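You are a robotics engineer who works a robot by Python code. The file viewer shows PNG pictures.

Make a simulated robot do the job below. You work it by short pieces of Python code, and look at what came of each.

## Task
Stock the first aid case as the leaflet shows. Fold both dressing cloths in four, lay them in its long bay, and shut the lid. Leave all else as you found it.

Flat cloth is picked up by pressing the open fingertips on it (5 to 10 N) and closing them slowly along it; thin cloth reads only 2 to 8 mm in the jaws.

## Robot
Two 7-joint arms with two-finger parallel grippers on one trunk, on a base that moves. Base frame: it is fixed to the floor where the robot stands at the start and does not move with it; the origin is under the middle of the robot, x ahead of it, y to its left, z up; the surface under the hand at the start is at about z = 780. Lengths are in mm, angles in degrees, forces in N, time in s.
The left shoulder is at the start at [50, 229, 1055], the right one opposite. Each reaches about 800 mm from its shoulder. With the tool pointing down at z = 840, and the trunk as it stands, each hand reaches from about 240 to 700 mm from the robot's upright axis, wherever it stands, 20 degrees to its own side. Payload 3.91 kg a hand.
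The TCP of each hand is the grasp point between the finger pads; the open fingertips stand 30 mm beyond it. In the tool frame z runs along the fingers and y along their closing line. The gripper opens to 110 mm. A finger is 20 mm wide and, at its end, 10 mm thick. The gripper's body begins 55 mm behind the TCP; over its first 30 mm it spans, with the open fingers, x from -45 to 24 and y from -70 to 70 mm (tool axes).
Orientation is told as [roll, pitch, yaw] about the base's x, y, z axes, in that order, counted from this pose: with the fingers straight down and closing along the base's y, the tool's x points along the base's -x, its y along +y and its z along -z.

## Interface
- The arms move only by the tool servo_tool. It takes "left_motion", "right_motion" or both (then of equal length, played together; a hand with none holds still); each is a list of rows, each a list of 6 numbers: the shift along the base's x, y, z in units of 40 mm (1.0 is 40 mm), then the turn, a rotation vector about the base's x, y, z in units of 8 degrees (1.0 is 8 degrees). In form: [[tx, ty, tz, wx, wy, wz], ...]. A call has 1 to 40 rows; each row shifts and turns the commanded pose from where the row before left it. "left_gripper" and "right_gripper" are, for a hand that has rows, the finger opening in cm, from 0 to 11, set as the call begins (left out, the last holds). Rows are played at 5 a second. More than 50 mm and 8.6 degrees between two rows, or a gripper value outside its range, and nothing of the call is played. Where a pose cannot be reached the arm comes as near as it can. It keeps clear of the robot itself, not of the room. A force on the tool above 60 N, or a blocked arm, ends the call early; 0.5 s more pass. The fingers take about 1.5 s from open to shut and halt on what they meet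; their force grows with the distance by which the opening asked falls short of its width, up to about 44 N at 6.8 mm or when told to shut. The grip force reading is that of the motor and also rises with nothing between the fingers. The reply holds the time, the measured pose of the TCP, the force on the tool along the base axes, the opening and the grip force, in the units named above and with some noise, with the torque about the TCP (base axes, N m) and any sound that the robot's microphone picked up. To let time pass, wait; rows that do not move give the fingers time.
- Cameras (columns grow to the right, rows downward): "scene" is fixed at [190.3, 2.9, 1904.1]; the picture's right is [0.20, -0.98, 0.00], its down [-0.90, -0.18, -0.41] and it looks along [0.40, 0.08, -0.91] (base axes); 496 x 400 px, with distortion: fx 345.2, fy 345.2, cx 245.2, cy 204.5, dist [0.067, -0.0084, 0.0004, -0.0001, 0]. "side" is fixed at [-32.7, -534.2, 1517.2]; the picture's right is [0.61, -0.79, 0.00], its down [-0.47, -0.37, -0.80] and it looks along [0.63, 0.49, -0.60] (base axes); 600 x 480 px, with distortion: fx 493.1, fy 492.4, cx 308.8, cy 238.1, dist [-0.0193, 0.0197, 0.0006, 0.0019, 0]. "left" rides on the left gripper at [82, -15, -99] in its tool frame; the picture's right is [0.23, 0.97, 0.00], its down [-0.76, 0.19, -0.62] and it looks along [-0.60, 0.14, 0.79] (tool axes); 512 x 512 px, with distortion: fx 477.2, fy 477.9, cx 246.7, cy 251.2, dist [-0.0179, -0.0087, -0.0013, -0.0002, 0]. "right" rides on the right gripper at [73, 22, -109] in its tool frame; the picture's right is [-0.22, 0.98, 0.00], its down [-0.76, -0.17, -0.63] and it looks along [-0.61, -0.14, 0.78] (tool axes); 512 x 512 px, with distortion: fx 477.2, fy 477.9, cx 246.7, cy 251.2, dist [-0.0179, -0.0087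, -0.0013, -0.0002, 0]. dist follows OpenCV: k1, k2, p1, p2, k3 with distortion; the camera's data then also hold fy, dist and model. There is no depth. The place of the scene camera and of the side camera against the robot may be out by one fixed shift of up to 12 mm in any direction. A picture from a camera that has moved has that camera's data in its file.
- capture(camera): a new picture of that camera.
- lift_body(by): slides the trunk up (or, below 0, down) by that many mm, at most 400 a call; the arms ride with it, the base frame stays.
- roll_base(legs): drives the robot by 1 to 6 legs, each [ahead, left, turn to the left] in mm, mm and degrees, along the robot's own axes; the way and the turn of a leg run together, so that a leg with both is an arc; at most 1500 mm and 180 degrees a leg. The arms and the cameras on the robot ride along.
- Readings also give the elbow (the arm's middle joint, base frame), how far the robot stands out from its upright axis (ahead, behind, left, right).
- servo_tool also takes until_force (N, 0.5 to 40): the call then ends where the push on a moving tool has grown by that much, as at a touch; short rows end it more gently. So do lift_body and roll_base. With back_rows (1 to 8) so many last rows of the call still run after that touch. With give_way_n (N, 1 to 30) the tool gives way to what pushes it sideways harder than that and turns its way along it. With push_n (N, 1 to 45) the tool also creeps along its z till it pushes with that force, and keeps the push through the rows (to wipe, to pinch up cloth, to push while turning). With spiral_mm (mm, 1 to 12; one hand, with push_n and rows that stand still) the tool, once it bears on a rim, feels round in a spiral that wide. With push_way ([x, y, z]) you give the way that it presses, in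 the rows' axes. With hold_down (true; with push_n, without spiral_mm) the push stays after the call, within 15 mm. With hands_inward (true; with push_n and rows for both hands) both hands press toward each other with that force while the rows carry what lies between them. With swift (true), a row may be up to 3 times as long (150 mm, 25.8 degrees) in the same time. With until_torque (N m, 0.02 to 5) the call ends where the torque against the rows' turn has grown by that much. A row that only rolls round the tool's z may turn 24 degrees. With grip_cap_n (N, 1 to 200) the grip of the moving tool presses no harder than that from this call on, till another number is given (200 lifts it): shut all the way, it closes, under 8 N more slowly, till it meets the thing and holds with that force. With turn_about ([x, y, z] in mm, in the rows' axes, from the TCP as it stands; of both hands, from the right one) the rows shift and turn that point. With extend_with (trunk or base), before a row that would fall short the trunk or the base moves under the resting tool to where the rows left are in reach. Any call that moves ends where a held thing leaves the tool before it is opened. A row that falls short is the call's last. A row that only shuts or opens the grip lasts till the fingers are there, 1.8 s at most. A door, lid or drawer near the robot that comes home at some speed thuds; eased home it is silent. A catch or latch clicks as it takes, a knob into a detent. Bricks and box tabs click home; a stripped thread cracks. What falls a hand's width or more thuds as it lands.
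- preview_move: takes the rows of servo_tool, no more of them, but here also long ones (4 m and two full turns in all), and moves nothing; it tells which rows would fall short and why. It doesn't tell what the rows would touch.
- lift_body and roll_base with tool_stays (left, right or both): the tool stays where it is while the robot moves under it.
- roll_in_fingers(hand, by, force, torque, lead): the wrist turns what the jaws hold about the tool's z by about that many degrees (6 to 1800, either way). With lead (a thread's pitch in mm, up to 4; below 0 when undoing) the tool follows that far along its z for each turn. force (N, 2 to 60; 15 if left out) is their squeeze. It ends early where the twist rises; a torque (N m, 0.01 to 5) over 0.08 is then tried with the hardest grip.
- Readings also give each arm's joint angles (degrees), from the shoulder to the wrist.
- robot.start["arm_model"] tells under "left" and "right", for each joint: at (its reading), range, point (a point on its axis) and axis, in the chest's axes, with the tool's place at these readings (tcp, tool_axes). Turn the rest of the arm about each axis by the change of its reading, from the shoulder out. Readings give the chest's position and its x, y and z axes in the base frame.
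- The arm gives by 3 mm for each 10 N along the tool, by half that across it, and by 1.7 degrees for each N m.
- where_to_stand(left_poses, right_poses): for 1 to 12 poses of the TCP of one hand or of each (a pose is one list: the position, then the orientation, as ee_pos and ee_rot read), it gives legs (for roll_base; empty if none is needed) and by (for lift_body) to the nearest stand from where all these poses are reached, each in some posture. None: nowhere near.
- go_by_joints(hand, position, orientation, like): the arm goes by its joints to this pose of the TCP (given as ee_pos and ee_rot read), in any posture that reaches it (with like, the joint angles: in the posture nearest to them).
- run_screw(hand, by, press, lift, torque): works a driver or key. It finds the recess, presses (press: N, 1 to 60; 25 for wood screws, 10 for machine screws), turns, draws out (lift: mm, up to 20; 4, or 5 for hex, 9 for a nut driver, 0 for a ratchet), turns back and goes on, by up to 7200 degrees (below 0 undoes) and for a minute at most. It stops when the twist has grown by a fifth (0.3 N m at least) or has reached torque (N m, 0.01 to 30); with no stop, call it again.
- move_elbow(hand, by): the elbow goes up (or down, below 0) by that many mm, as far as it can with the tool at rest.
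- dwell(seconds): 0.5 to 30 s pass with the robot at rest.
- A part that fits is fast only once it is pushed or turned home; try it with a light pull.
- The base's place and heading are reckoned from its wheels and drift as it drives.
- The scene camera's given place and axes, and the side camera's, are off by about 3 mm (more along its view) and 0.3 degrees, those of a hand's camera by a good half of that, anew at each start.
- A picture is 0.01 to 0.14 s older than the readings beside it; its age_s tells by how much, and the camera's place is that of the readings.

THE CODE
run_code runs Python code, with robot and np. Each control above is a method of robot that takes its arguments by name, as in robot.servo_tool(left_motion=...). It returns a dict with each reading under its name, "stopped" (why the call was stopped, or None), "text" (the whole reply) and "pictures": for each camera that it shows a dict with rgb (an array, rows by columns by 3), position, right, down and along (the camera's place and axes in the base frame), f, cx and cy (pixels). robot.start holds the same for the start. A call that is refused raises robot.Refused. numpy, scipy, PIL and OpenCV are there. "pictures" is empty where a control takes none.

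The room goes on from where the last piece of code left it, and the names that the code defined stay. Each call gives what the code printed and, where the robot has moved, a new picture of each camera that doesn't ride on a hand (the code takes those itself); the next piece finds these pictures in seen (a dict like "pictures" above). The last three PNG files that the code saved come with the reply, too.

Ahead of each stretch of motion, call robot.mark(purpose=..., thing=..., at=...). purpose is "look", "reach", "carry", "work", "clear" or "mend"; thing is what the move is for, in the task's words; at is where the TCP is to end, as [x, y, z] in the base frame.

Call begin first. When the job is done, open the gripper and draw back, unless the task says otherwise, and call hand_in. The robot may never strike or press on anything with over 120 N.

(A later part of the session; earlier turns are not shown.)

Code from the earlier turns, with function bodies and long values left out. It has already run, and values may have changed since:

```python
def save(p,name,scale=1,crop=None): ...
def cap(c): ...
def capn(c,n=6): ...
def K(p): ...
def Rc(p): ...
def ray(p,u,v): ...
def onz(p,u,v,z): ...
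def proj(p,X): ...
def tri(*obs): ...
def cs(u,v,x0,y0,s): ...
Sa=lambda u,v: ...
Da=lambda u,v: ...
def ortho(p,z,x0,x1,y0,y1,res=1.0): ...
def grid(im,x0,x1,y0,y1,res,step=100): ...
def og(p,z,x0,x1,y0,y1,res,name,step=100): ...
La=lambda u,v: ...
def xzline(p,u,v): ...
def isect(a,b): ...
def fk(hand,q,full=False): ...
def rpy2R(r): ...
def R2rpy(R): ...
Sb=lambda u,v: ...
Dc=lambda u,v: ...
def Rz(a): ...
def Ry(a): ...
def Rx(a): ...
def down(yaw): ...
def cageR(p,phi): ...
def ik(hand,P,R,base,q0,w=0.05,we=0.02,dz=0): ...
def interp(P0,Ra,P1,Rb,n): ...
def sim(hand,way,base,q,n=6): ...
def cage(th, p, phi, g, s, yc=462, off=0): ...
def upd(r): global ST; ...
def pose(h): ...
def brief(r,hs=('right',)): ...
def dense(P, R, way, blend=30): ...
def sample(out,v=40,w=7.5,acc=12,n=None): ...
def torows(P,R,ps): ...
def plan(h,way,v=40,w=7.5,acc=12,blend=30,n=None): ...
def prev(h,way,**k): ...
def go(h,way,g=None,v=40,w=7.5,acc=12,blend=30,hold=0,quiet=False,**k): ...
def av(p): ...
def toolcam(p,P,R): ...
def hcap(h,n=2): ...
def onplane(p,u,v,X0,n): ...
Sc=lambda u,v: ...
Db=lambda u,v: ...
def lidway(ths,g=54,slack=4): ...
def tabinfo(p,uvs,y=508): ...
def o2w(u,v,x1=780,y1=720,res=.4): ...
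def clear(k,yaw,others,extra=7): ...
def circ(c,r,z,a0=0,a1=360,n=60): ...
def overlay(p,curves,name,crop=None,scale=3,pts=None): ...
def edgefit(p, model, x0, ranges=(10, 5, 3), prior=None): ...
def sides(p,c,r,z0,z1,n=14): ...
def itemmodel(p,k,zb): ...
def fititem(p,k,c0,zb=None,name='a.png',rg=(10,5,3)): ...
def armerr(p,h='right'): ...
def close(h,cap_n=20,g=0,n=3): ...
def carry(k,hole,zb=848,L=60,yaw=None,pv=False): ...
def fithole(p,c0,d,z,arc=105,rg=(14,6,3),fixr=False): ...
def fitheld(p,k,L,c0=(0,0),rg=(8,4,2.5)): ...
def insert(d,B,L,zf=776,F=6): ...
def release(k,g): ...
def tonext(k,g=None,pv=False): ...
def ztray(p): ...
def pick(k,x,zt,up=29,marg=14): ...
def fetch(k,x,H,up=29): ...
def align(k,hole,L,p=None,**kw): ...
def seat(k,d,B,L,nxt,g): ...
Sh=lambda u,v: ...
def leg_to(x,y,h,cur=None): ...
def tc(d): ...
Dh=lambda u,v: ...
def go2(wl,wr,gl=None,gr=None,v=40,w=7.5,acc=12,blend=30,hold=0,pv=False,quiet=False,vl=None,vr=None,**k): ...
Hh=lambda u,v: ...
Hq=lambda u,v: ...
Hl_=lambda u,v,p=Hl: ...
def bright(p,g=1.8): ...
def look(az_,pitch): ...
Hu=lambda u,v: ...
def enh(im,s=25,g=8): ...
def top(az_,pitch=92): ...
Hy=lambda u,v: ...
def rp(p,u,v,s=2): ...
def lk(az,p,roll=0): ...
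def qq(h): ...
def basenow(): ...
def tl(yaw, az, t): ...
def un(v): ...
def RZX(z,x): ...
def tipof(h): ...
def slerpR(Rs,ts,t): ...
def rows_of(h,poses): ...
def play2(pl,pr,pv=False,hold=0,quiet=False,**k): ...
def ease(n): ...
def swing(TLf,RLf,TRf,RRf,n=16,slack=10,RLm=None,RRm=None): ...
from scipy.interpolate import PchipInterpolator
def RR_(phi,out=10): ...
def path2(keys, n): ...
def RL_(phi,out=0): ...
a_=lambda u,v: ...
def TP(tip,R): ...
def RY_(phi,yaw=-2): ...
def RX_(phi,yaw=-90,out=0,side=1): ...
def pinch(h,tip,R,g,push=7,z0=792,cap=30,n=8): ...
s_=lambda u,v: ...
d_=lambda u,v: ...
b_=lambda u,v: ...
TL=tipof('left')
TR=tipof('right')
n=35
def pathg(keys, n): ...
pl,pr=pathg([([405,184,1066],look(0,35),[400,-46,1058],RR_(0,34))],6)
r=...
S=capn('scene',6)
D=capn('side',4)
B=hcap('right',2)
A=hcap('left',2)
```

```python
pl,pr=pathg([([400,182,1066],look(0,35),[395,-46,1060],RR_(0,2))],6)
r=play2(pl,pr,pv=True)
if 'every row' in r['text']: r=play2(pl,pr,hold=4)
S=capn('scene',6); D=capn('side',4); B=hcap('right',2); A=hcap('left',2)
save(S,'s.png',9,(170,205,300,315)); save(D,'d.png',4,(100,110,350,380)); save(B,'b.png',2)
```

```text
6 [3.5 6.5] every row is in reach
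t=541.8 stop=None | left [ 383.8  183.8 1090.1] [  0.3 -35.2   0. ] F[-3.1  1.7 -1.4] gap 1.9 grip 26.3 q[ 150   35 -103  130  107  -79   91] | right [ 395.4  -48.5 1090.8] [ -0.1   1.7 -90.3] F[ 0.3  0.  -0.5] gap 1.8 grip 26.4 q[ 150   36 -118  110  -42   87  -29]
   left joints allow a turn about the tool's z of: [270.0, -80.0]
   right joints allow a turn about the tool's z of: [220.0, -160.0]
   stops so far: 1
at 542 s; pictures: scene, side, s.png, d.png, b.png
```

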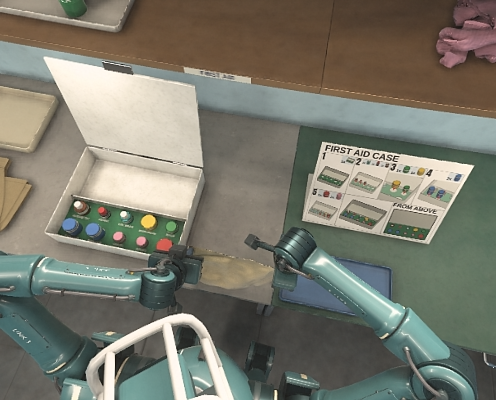

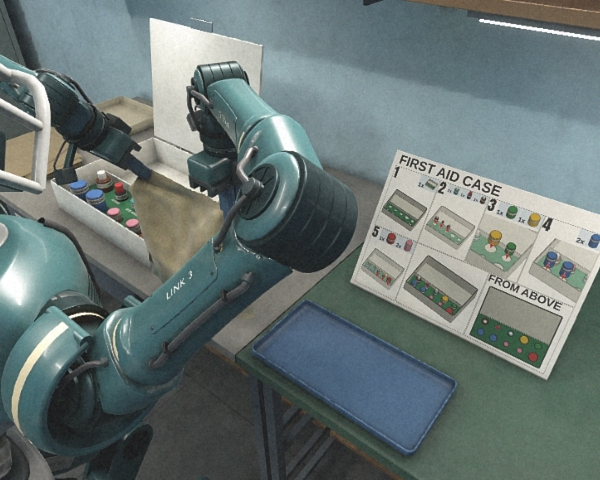

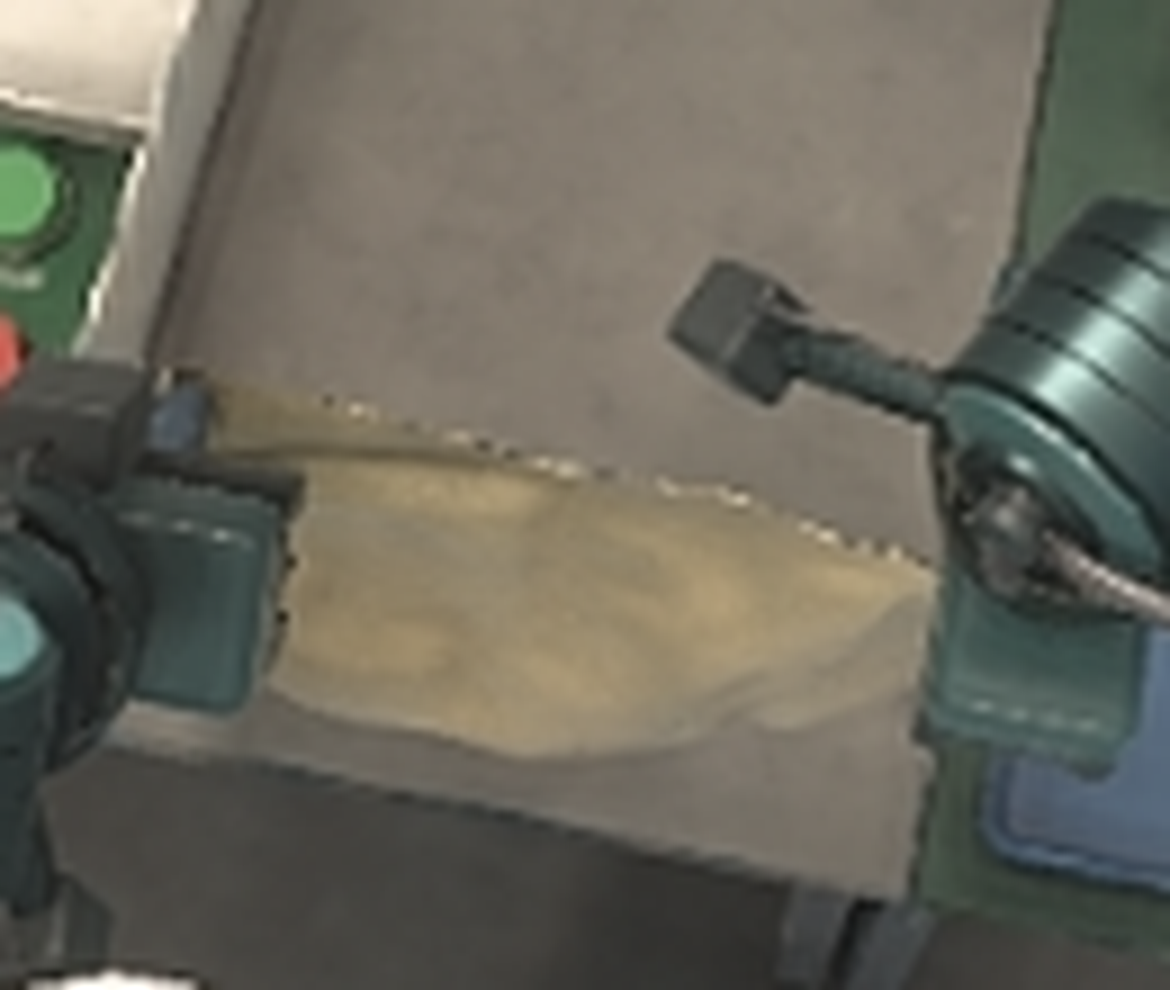

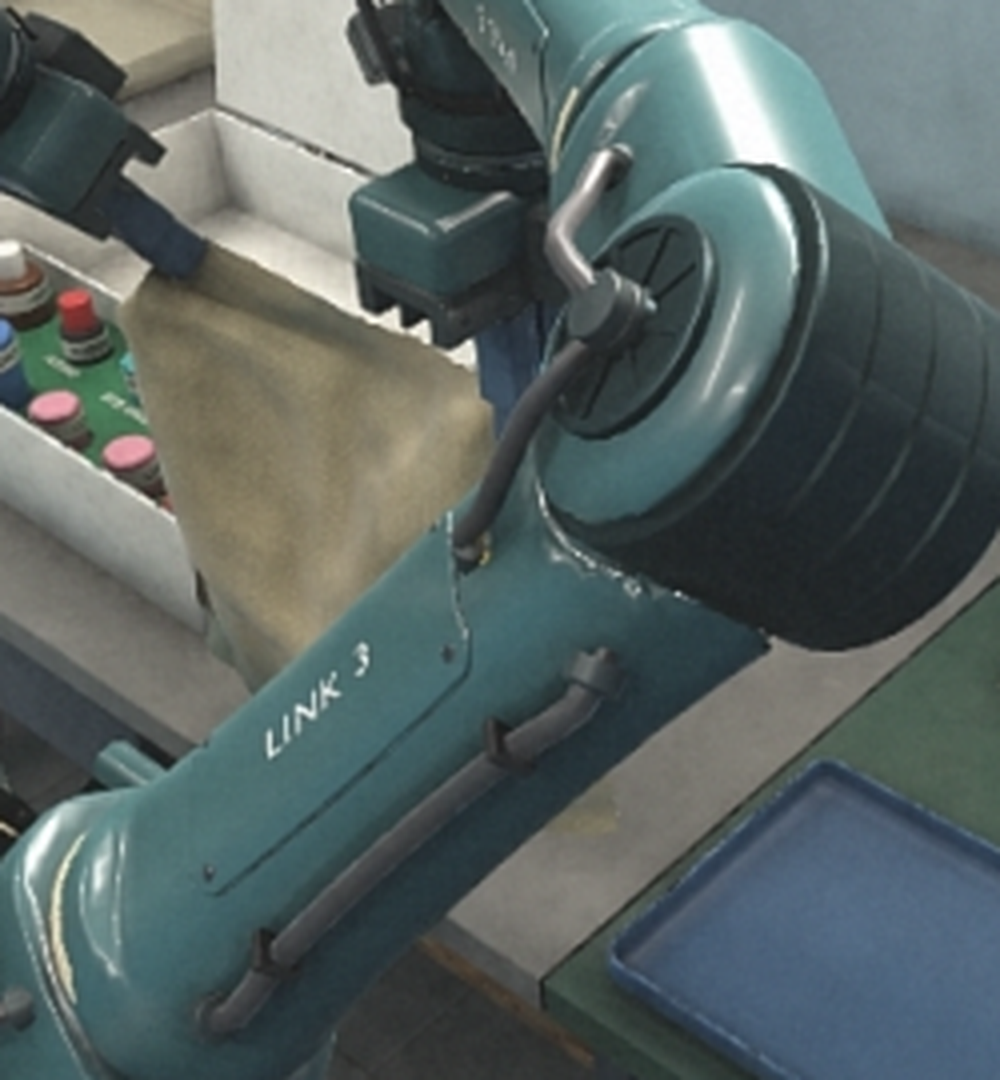

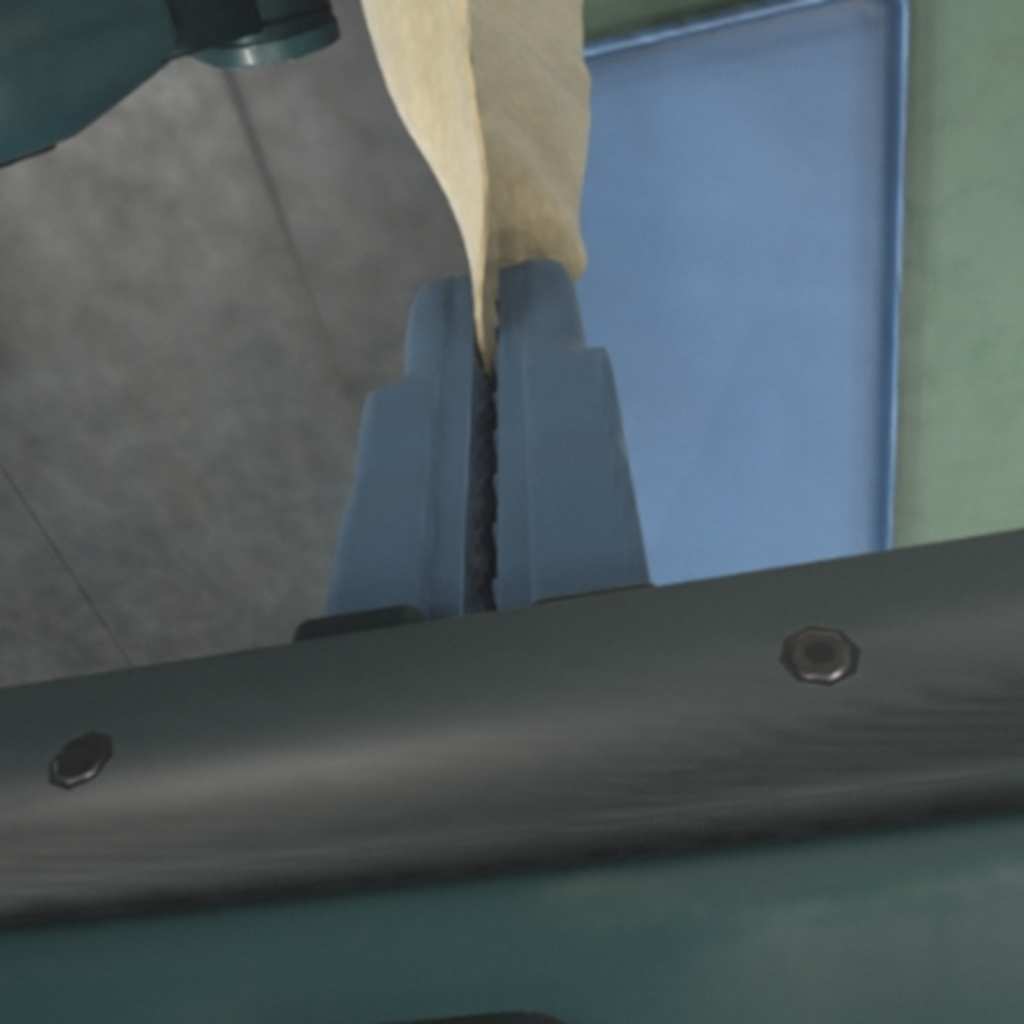

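```python
yl,yr=189,-40
lay=[(418,1030),(475,980),(565,910),(640,855),(690,820)]
ph=[35,32,25,18,12]
keys=[([x+6,yl,z+3],look(0,p),[x,yr,z],RR_(p2,3)) for (x,z),p,p2 in zip(lay,ph,[0,0,0,2,5])]
pl,pr=pathg(keys,22);r=play2(pl,pr,pv=True)
robot.mark(purpose='work',thing='yellow dressing cloth',at=[float(x) for x in pl[-1][0]])
if 'every row' in r['text']: r=play2(pl,pr,hold=1)
S=capn('scene',6);D=capn('side',4);A=hcap('left',3);B=hcap('right',3)
og(S,787,340,760,-130,300,0.4,'s.png',50); save(D,'d.png',4,(150,130,400,370)); save(np.hstack([A['rgb'],B['rgb']]),'b.png',1.5)
```

```text
22 [22.1  1.6] every row is in reach
t=546.8 stop=None | left [688.9 188.4 852.5] [  0.  -12.2   0. ] F[-1.8  1.2 -1.5] gap 1.9 grip 26.9 q[  99   10 -115   52  104  -68   40] | right [686.6 -42.7 850.1] [  5.2   3.5 -89.5] F[ 0.4 -0.2 -0.2] gap 1.8 grip 27.2 q[ 101   10 -125   45  -58   70  -62]
   left joints allow a turn about the tool's z of: [210.0, -130.0]
   right joints allow a turn about the tool's z of: [240.0, -110.0]
   stops so far: 1
at 547 s; pictures: scene, side, s.png, d.png, b.png
```

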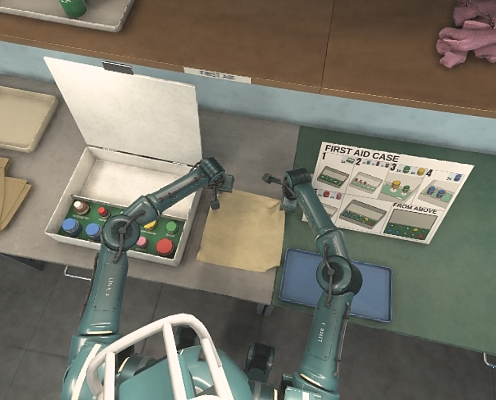

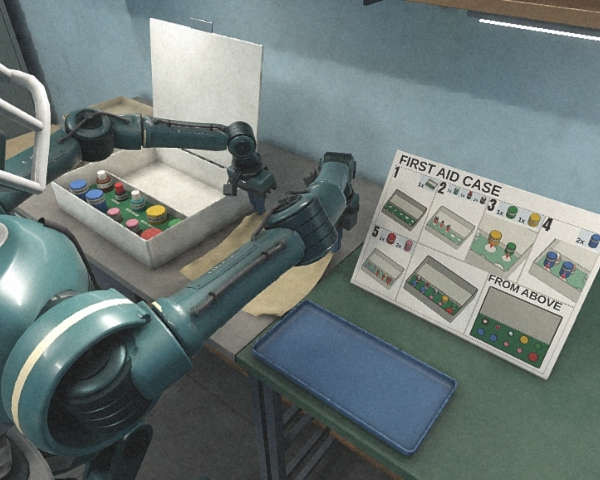

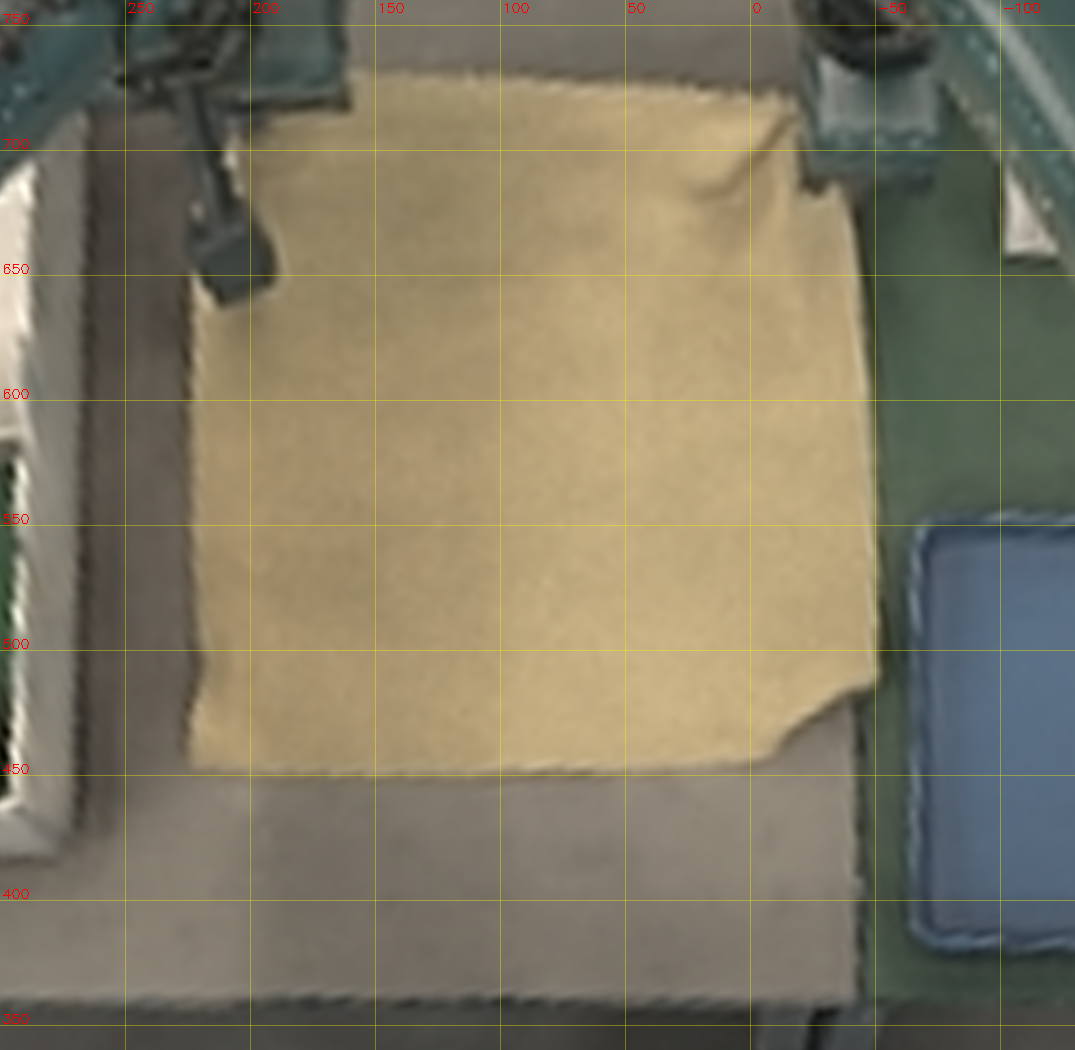

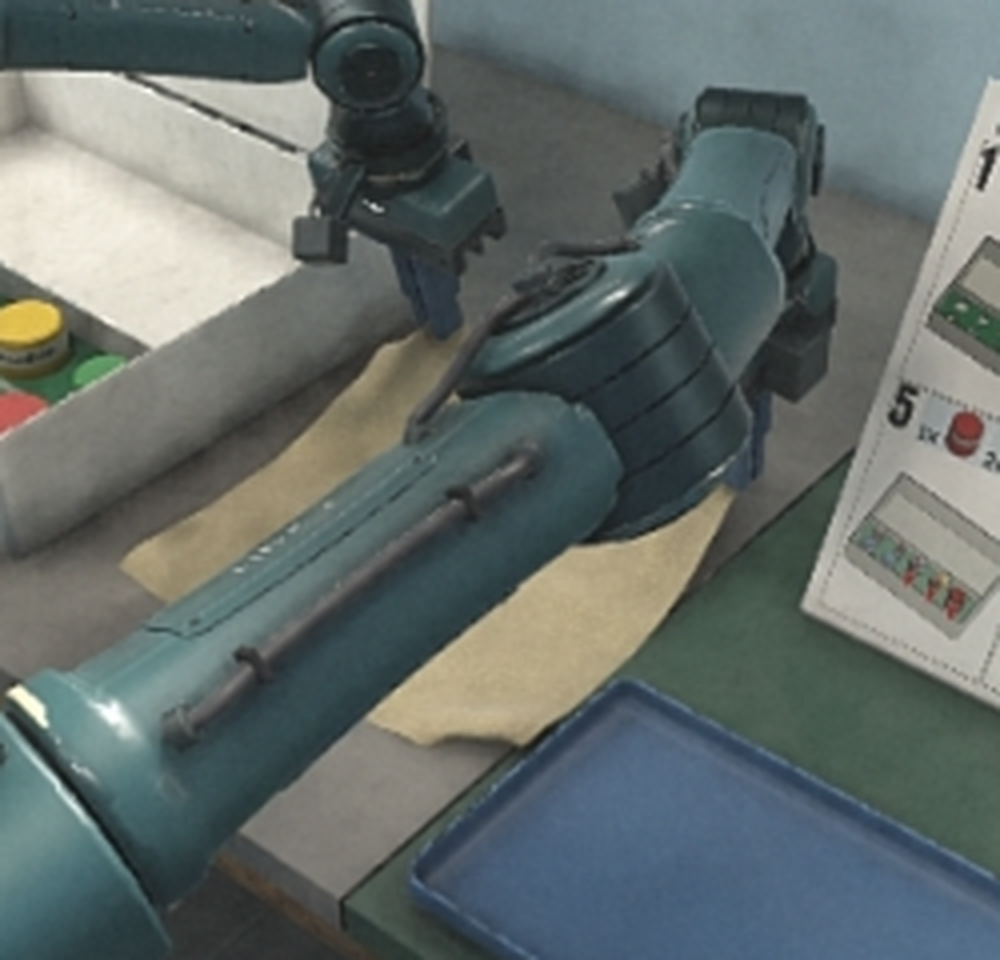

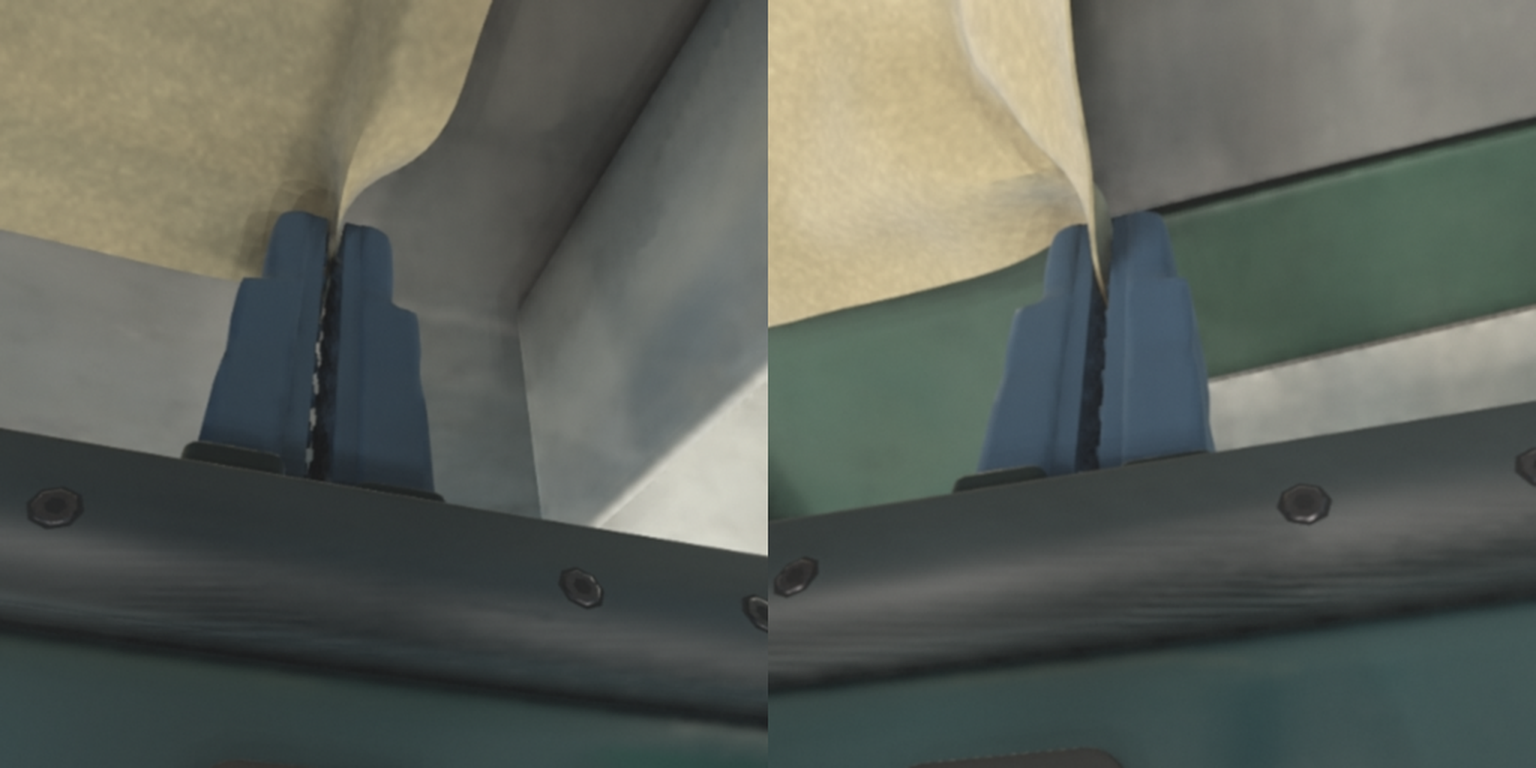

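```python
keys=[([761,187,815],look(0,34),[756,-40,813],RR_(30,3))]
pl,pr=pathg(keys,9);r=play2(pl,pr,pv=True)
if 'every row' in r['text']: r=play2(pl,pr,hold=1)
S=capn('scene',6);D=capn('side',4)
og(S,787,400,820,-130,300,0.4,'s.png',50); save(D,'d.png',4,(170,130,420,370))
```

```text
9 [7.9 3.4] every row is in reach
t=549.1 stop=None | left [744.9 187.8 839.8] [  0.  -33.8   0. ] F[-3.4  1.8 -1.5] gap 1.9 grip 26.8 q[  99    9 -123   55   88  -46   54] | right [741.1 -40.1 839.5] [ 30.1   2.3 -88.5] F[-0.1 -0.4 -0.3] gap 1.8 grip 26.6 q[ 101   13 -126   56  -81   44  -46]
   left joints allow a turn about the tool's z of: [220.0, -120.0]
   right joints allow a turn about the tool's z of: [220.0, -120.0]
   stops so far: 1
at 549 s; pictures: scene, side, s.png, d.png
```

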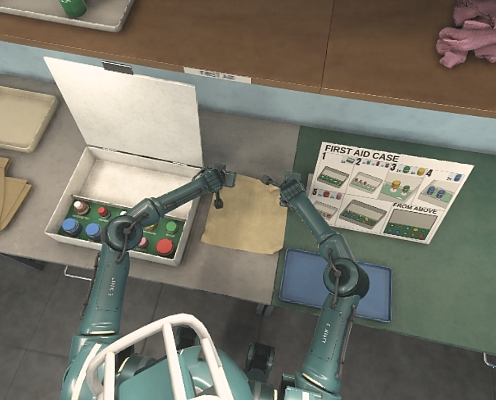

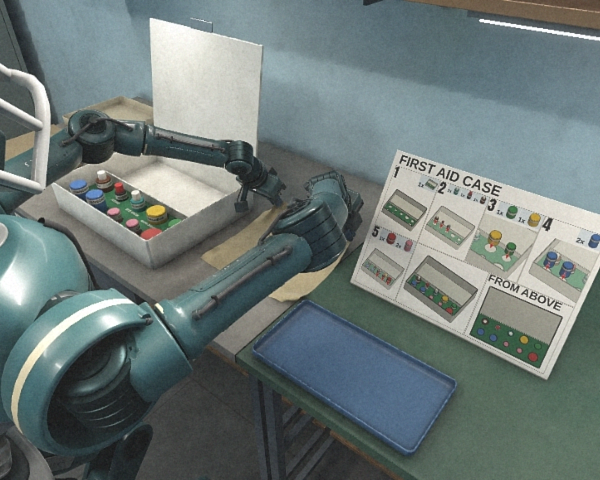

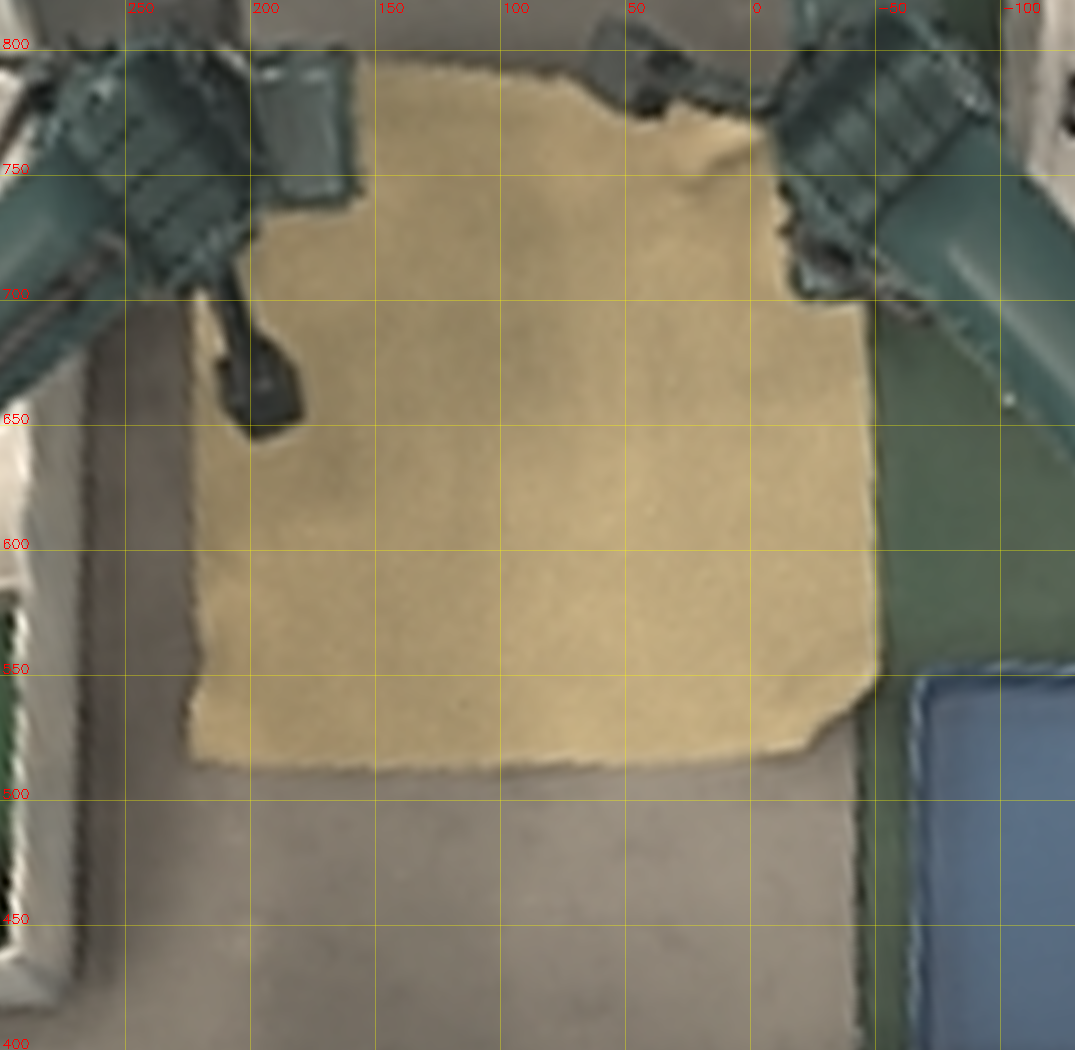

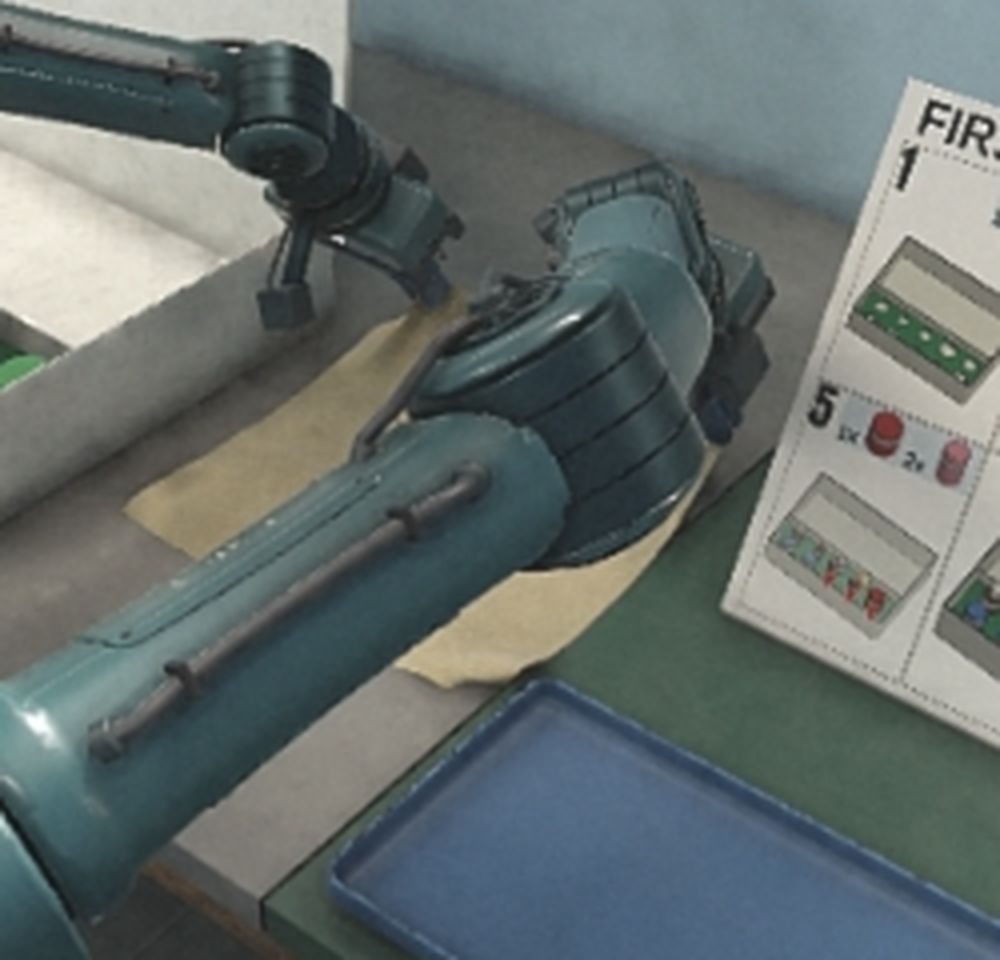

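```python
keys=[([722,186,858],Ry(-18)@tl(-35,-90,5),[722,-41,853],RR_(28,3)),
      ([655,184,878],tl(-90,-90,12),[660,-43,868],RR_(28,3)),
      ([585,184,856],tl(-140,-90,6),[598,-45,848],RR_(31,3)),
      ([538,185,812],tl(-180,-90,0),[554,-46,812],RR_(33,3))]
pl,pr=pathg(keys,32);r=play2(pl,pr,pv=True)
robot.mark(purpose='work',thing='yellow dressing cloth, first fold',at=[float(x) for x in pl[-1][0]])
if 'every row' in r['text']: r=play2(pl,pr,hold=1)
S=capn('scene',6);D=capn('side',4);A=hcap('left',3);B=hcap('right',3)
og(S,787,400,820,-130,300,0.4,'s.png',50); save(D,'d.png',4,(150,130,400,370)); save(np.hstack([A['rgb'],B['rgb']]),'b.png',1.5)
```

```text
32 [10.6  8.1] every row is in reach
t=555.9 stop=None | left [539.  184.5 841.4] [   0.3    0.  -179.8] F[ 4.8 -3.2  2.1] gap 1.9 grip 26.9 q[  98   26 -105   90   97  -78 -118] | right [538.3 -48.  836.5] [ 32.8   2.6 -88.8] F[0.  0.4 0. ] gap 1.8 grip 26.3 q[ 111   36 -126  117 -122   55    5]
   left joints allow a turn about the tool's z of: [50.0, -300.0]
   right joints allow a turn about the tool's z of: [220.0, -190.0]
   stops so far: 1
at 556 s; pictures: scene, side, s.png, d.png, b.png
```

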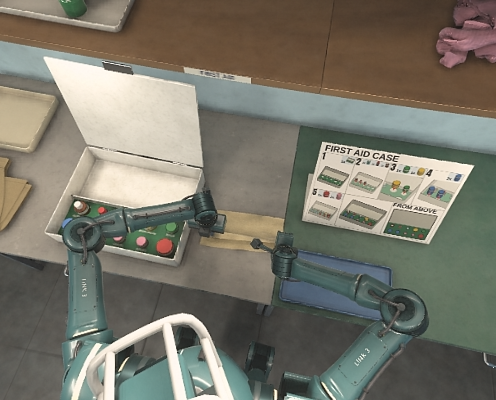

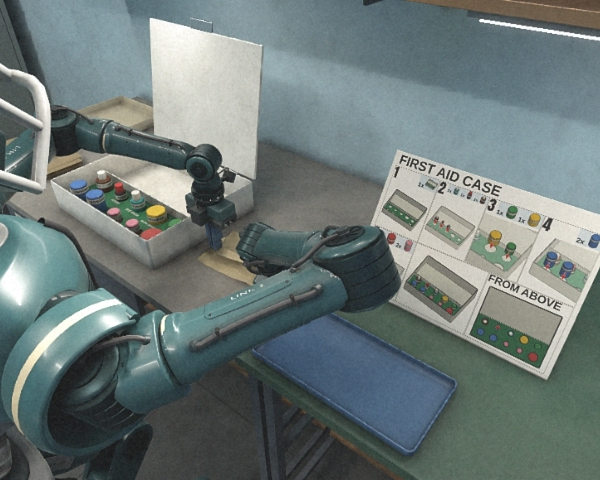

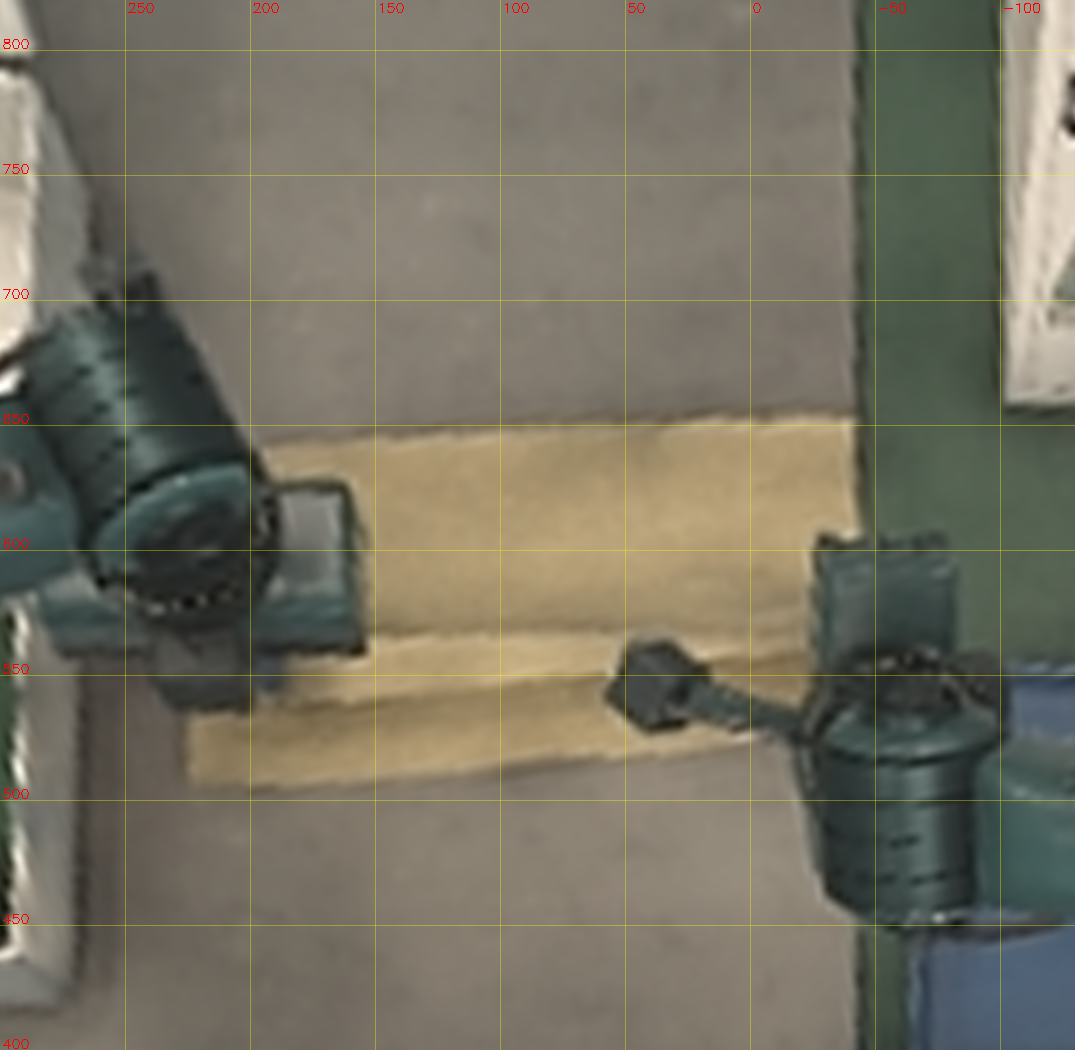

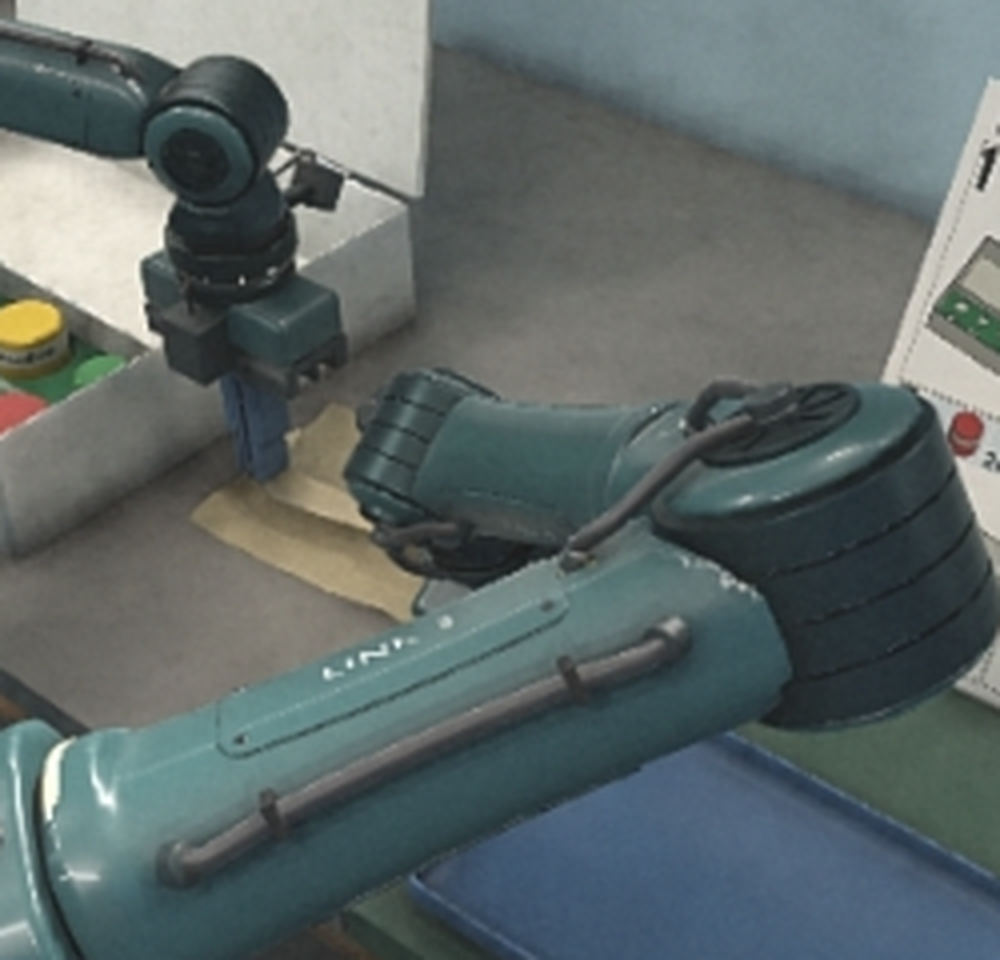

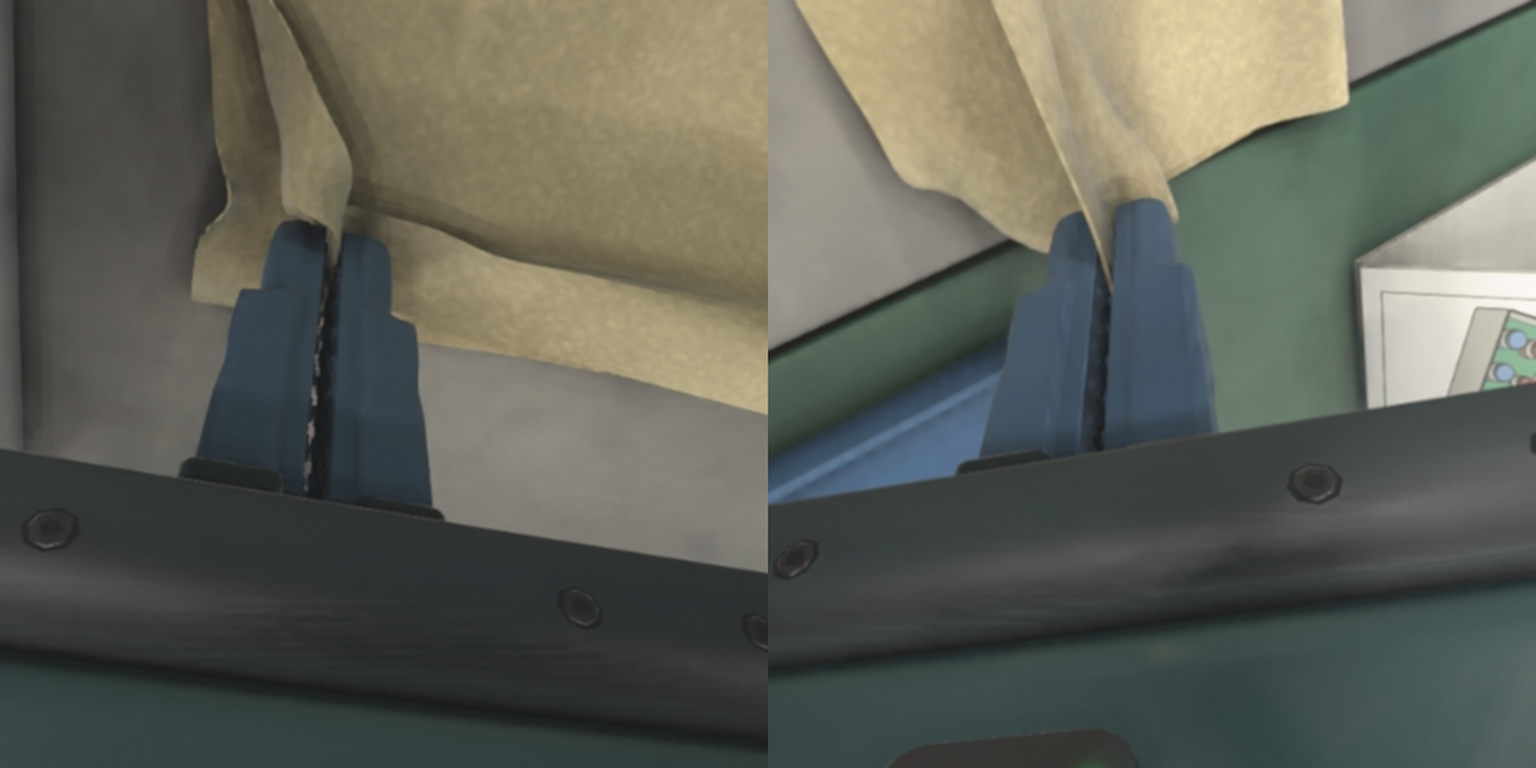

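```python
pl,pr=pathg([([520,185,793],tl(-176,-90,0),[550,-45,795],RR_(33,3))],4);r=play2(pl,pr,hold=1)
robot.mark(purpose='clear',thing='yellow dressing cloth',at=[505,195,900])
r=upd(robot.servo_tool(left_motion=[[0]*6]*2,right_motion=[[0]*6]*2,left_gripper=2.4,right_gripper=1.4))
keys=[([516,198,806],tl(-176,-90,0),[528,-45,806],RR_(33,3)),([512,205,835],tl(-176,-90,0),[510,-45,835],RR_(28,3)),([515,195,880],tl(-165,-90,0),[510,-50,880],RR_(18,8))]
pl,pr=pathg(keys,8);r=play2(pl,pr,pv=True)
if 'every row' in r['text']: r=play2(pl,pr)
S=capn('scene',6);D=capn('side',4);A=hcap('left',3);B=hcap('right',3)
og(S,787,400,820,-130,300,0.4,'s.png',50); save(D,'d.png',4,(150,130,400,370)); save(np.hstack([A['rgb'],B['rgb']]),'b.png',1.5)
```

```text
t=556.9 stop=None | left [519.5 184.6 823.4] [  -0.1    0.1 -175.9] F[ 5.  -3.2  1.9] gap 1.9 grip 26.8 q[  98   27 -108   94   96  -76 -110] | right [533.1 -47.1 820.2] [ 33.1   2.7 -88.3] F[ 0.1  0.5 -0.1] gap 1.8 grip 26.6 q[ 109   35 -127  118 -126   55    7]
   left joints allow a turn about the tool's z of: [60.0, -290.0]
   right joints allow a turn about the tool's z of: [220.0, -190.0]
   stops so far: 1
8 [16.9  3.5] every row is in reach
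t=560.2 stop=None | left [514.5 195.  909.7] [   0.1   -0.2 -165.1] F[ 4.8 -2.6  2. ] gap 24.0 grip 0.1 q[ 106   30 -103   96  104  -84 -101] | right [501.4 -54.5 909.1] [ 18.1   7.2 -87.4] F[ 0.  -0.4 -0.4] gap 13.8 grip 0.0 q[ 121   42 -120  117  -88   60  -19]
   left joints allow a turn about the tool's z of: [70.0, -290.0]
   right joints allow a turn about the tool's z of: [190.0, -150.0]
   stops so far: 1
at 560 s; pictures: scene, side, s.png, d.png, b.png
```

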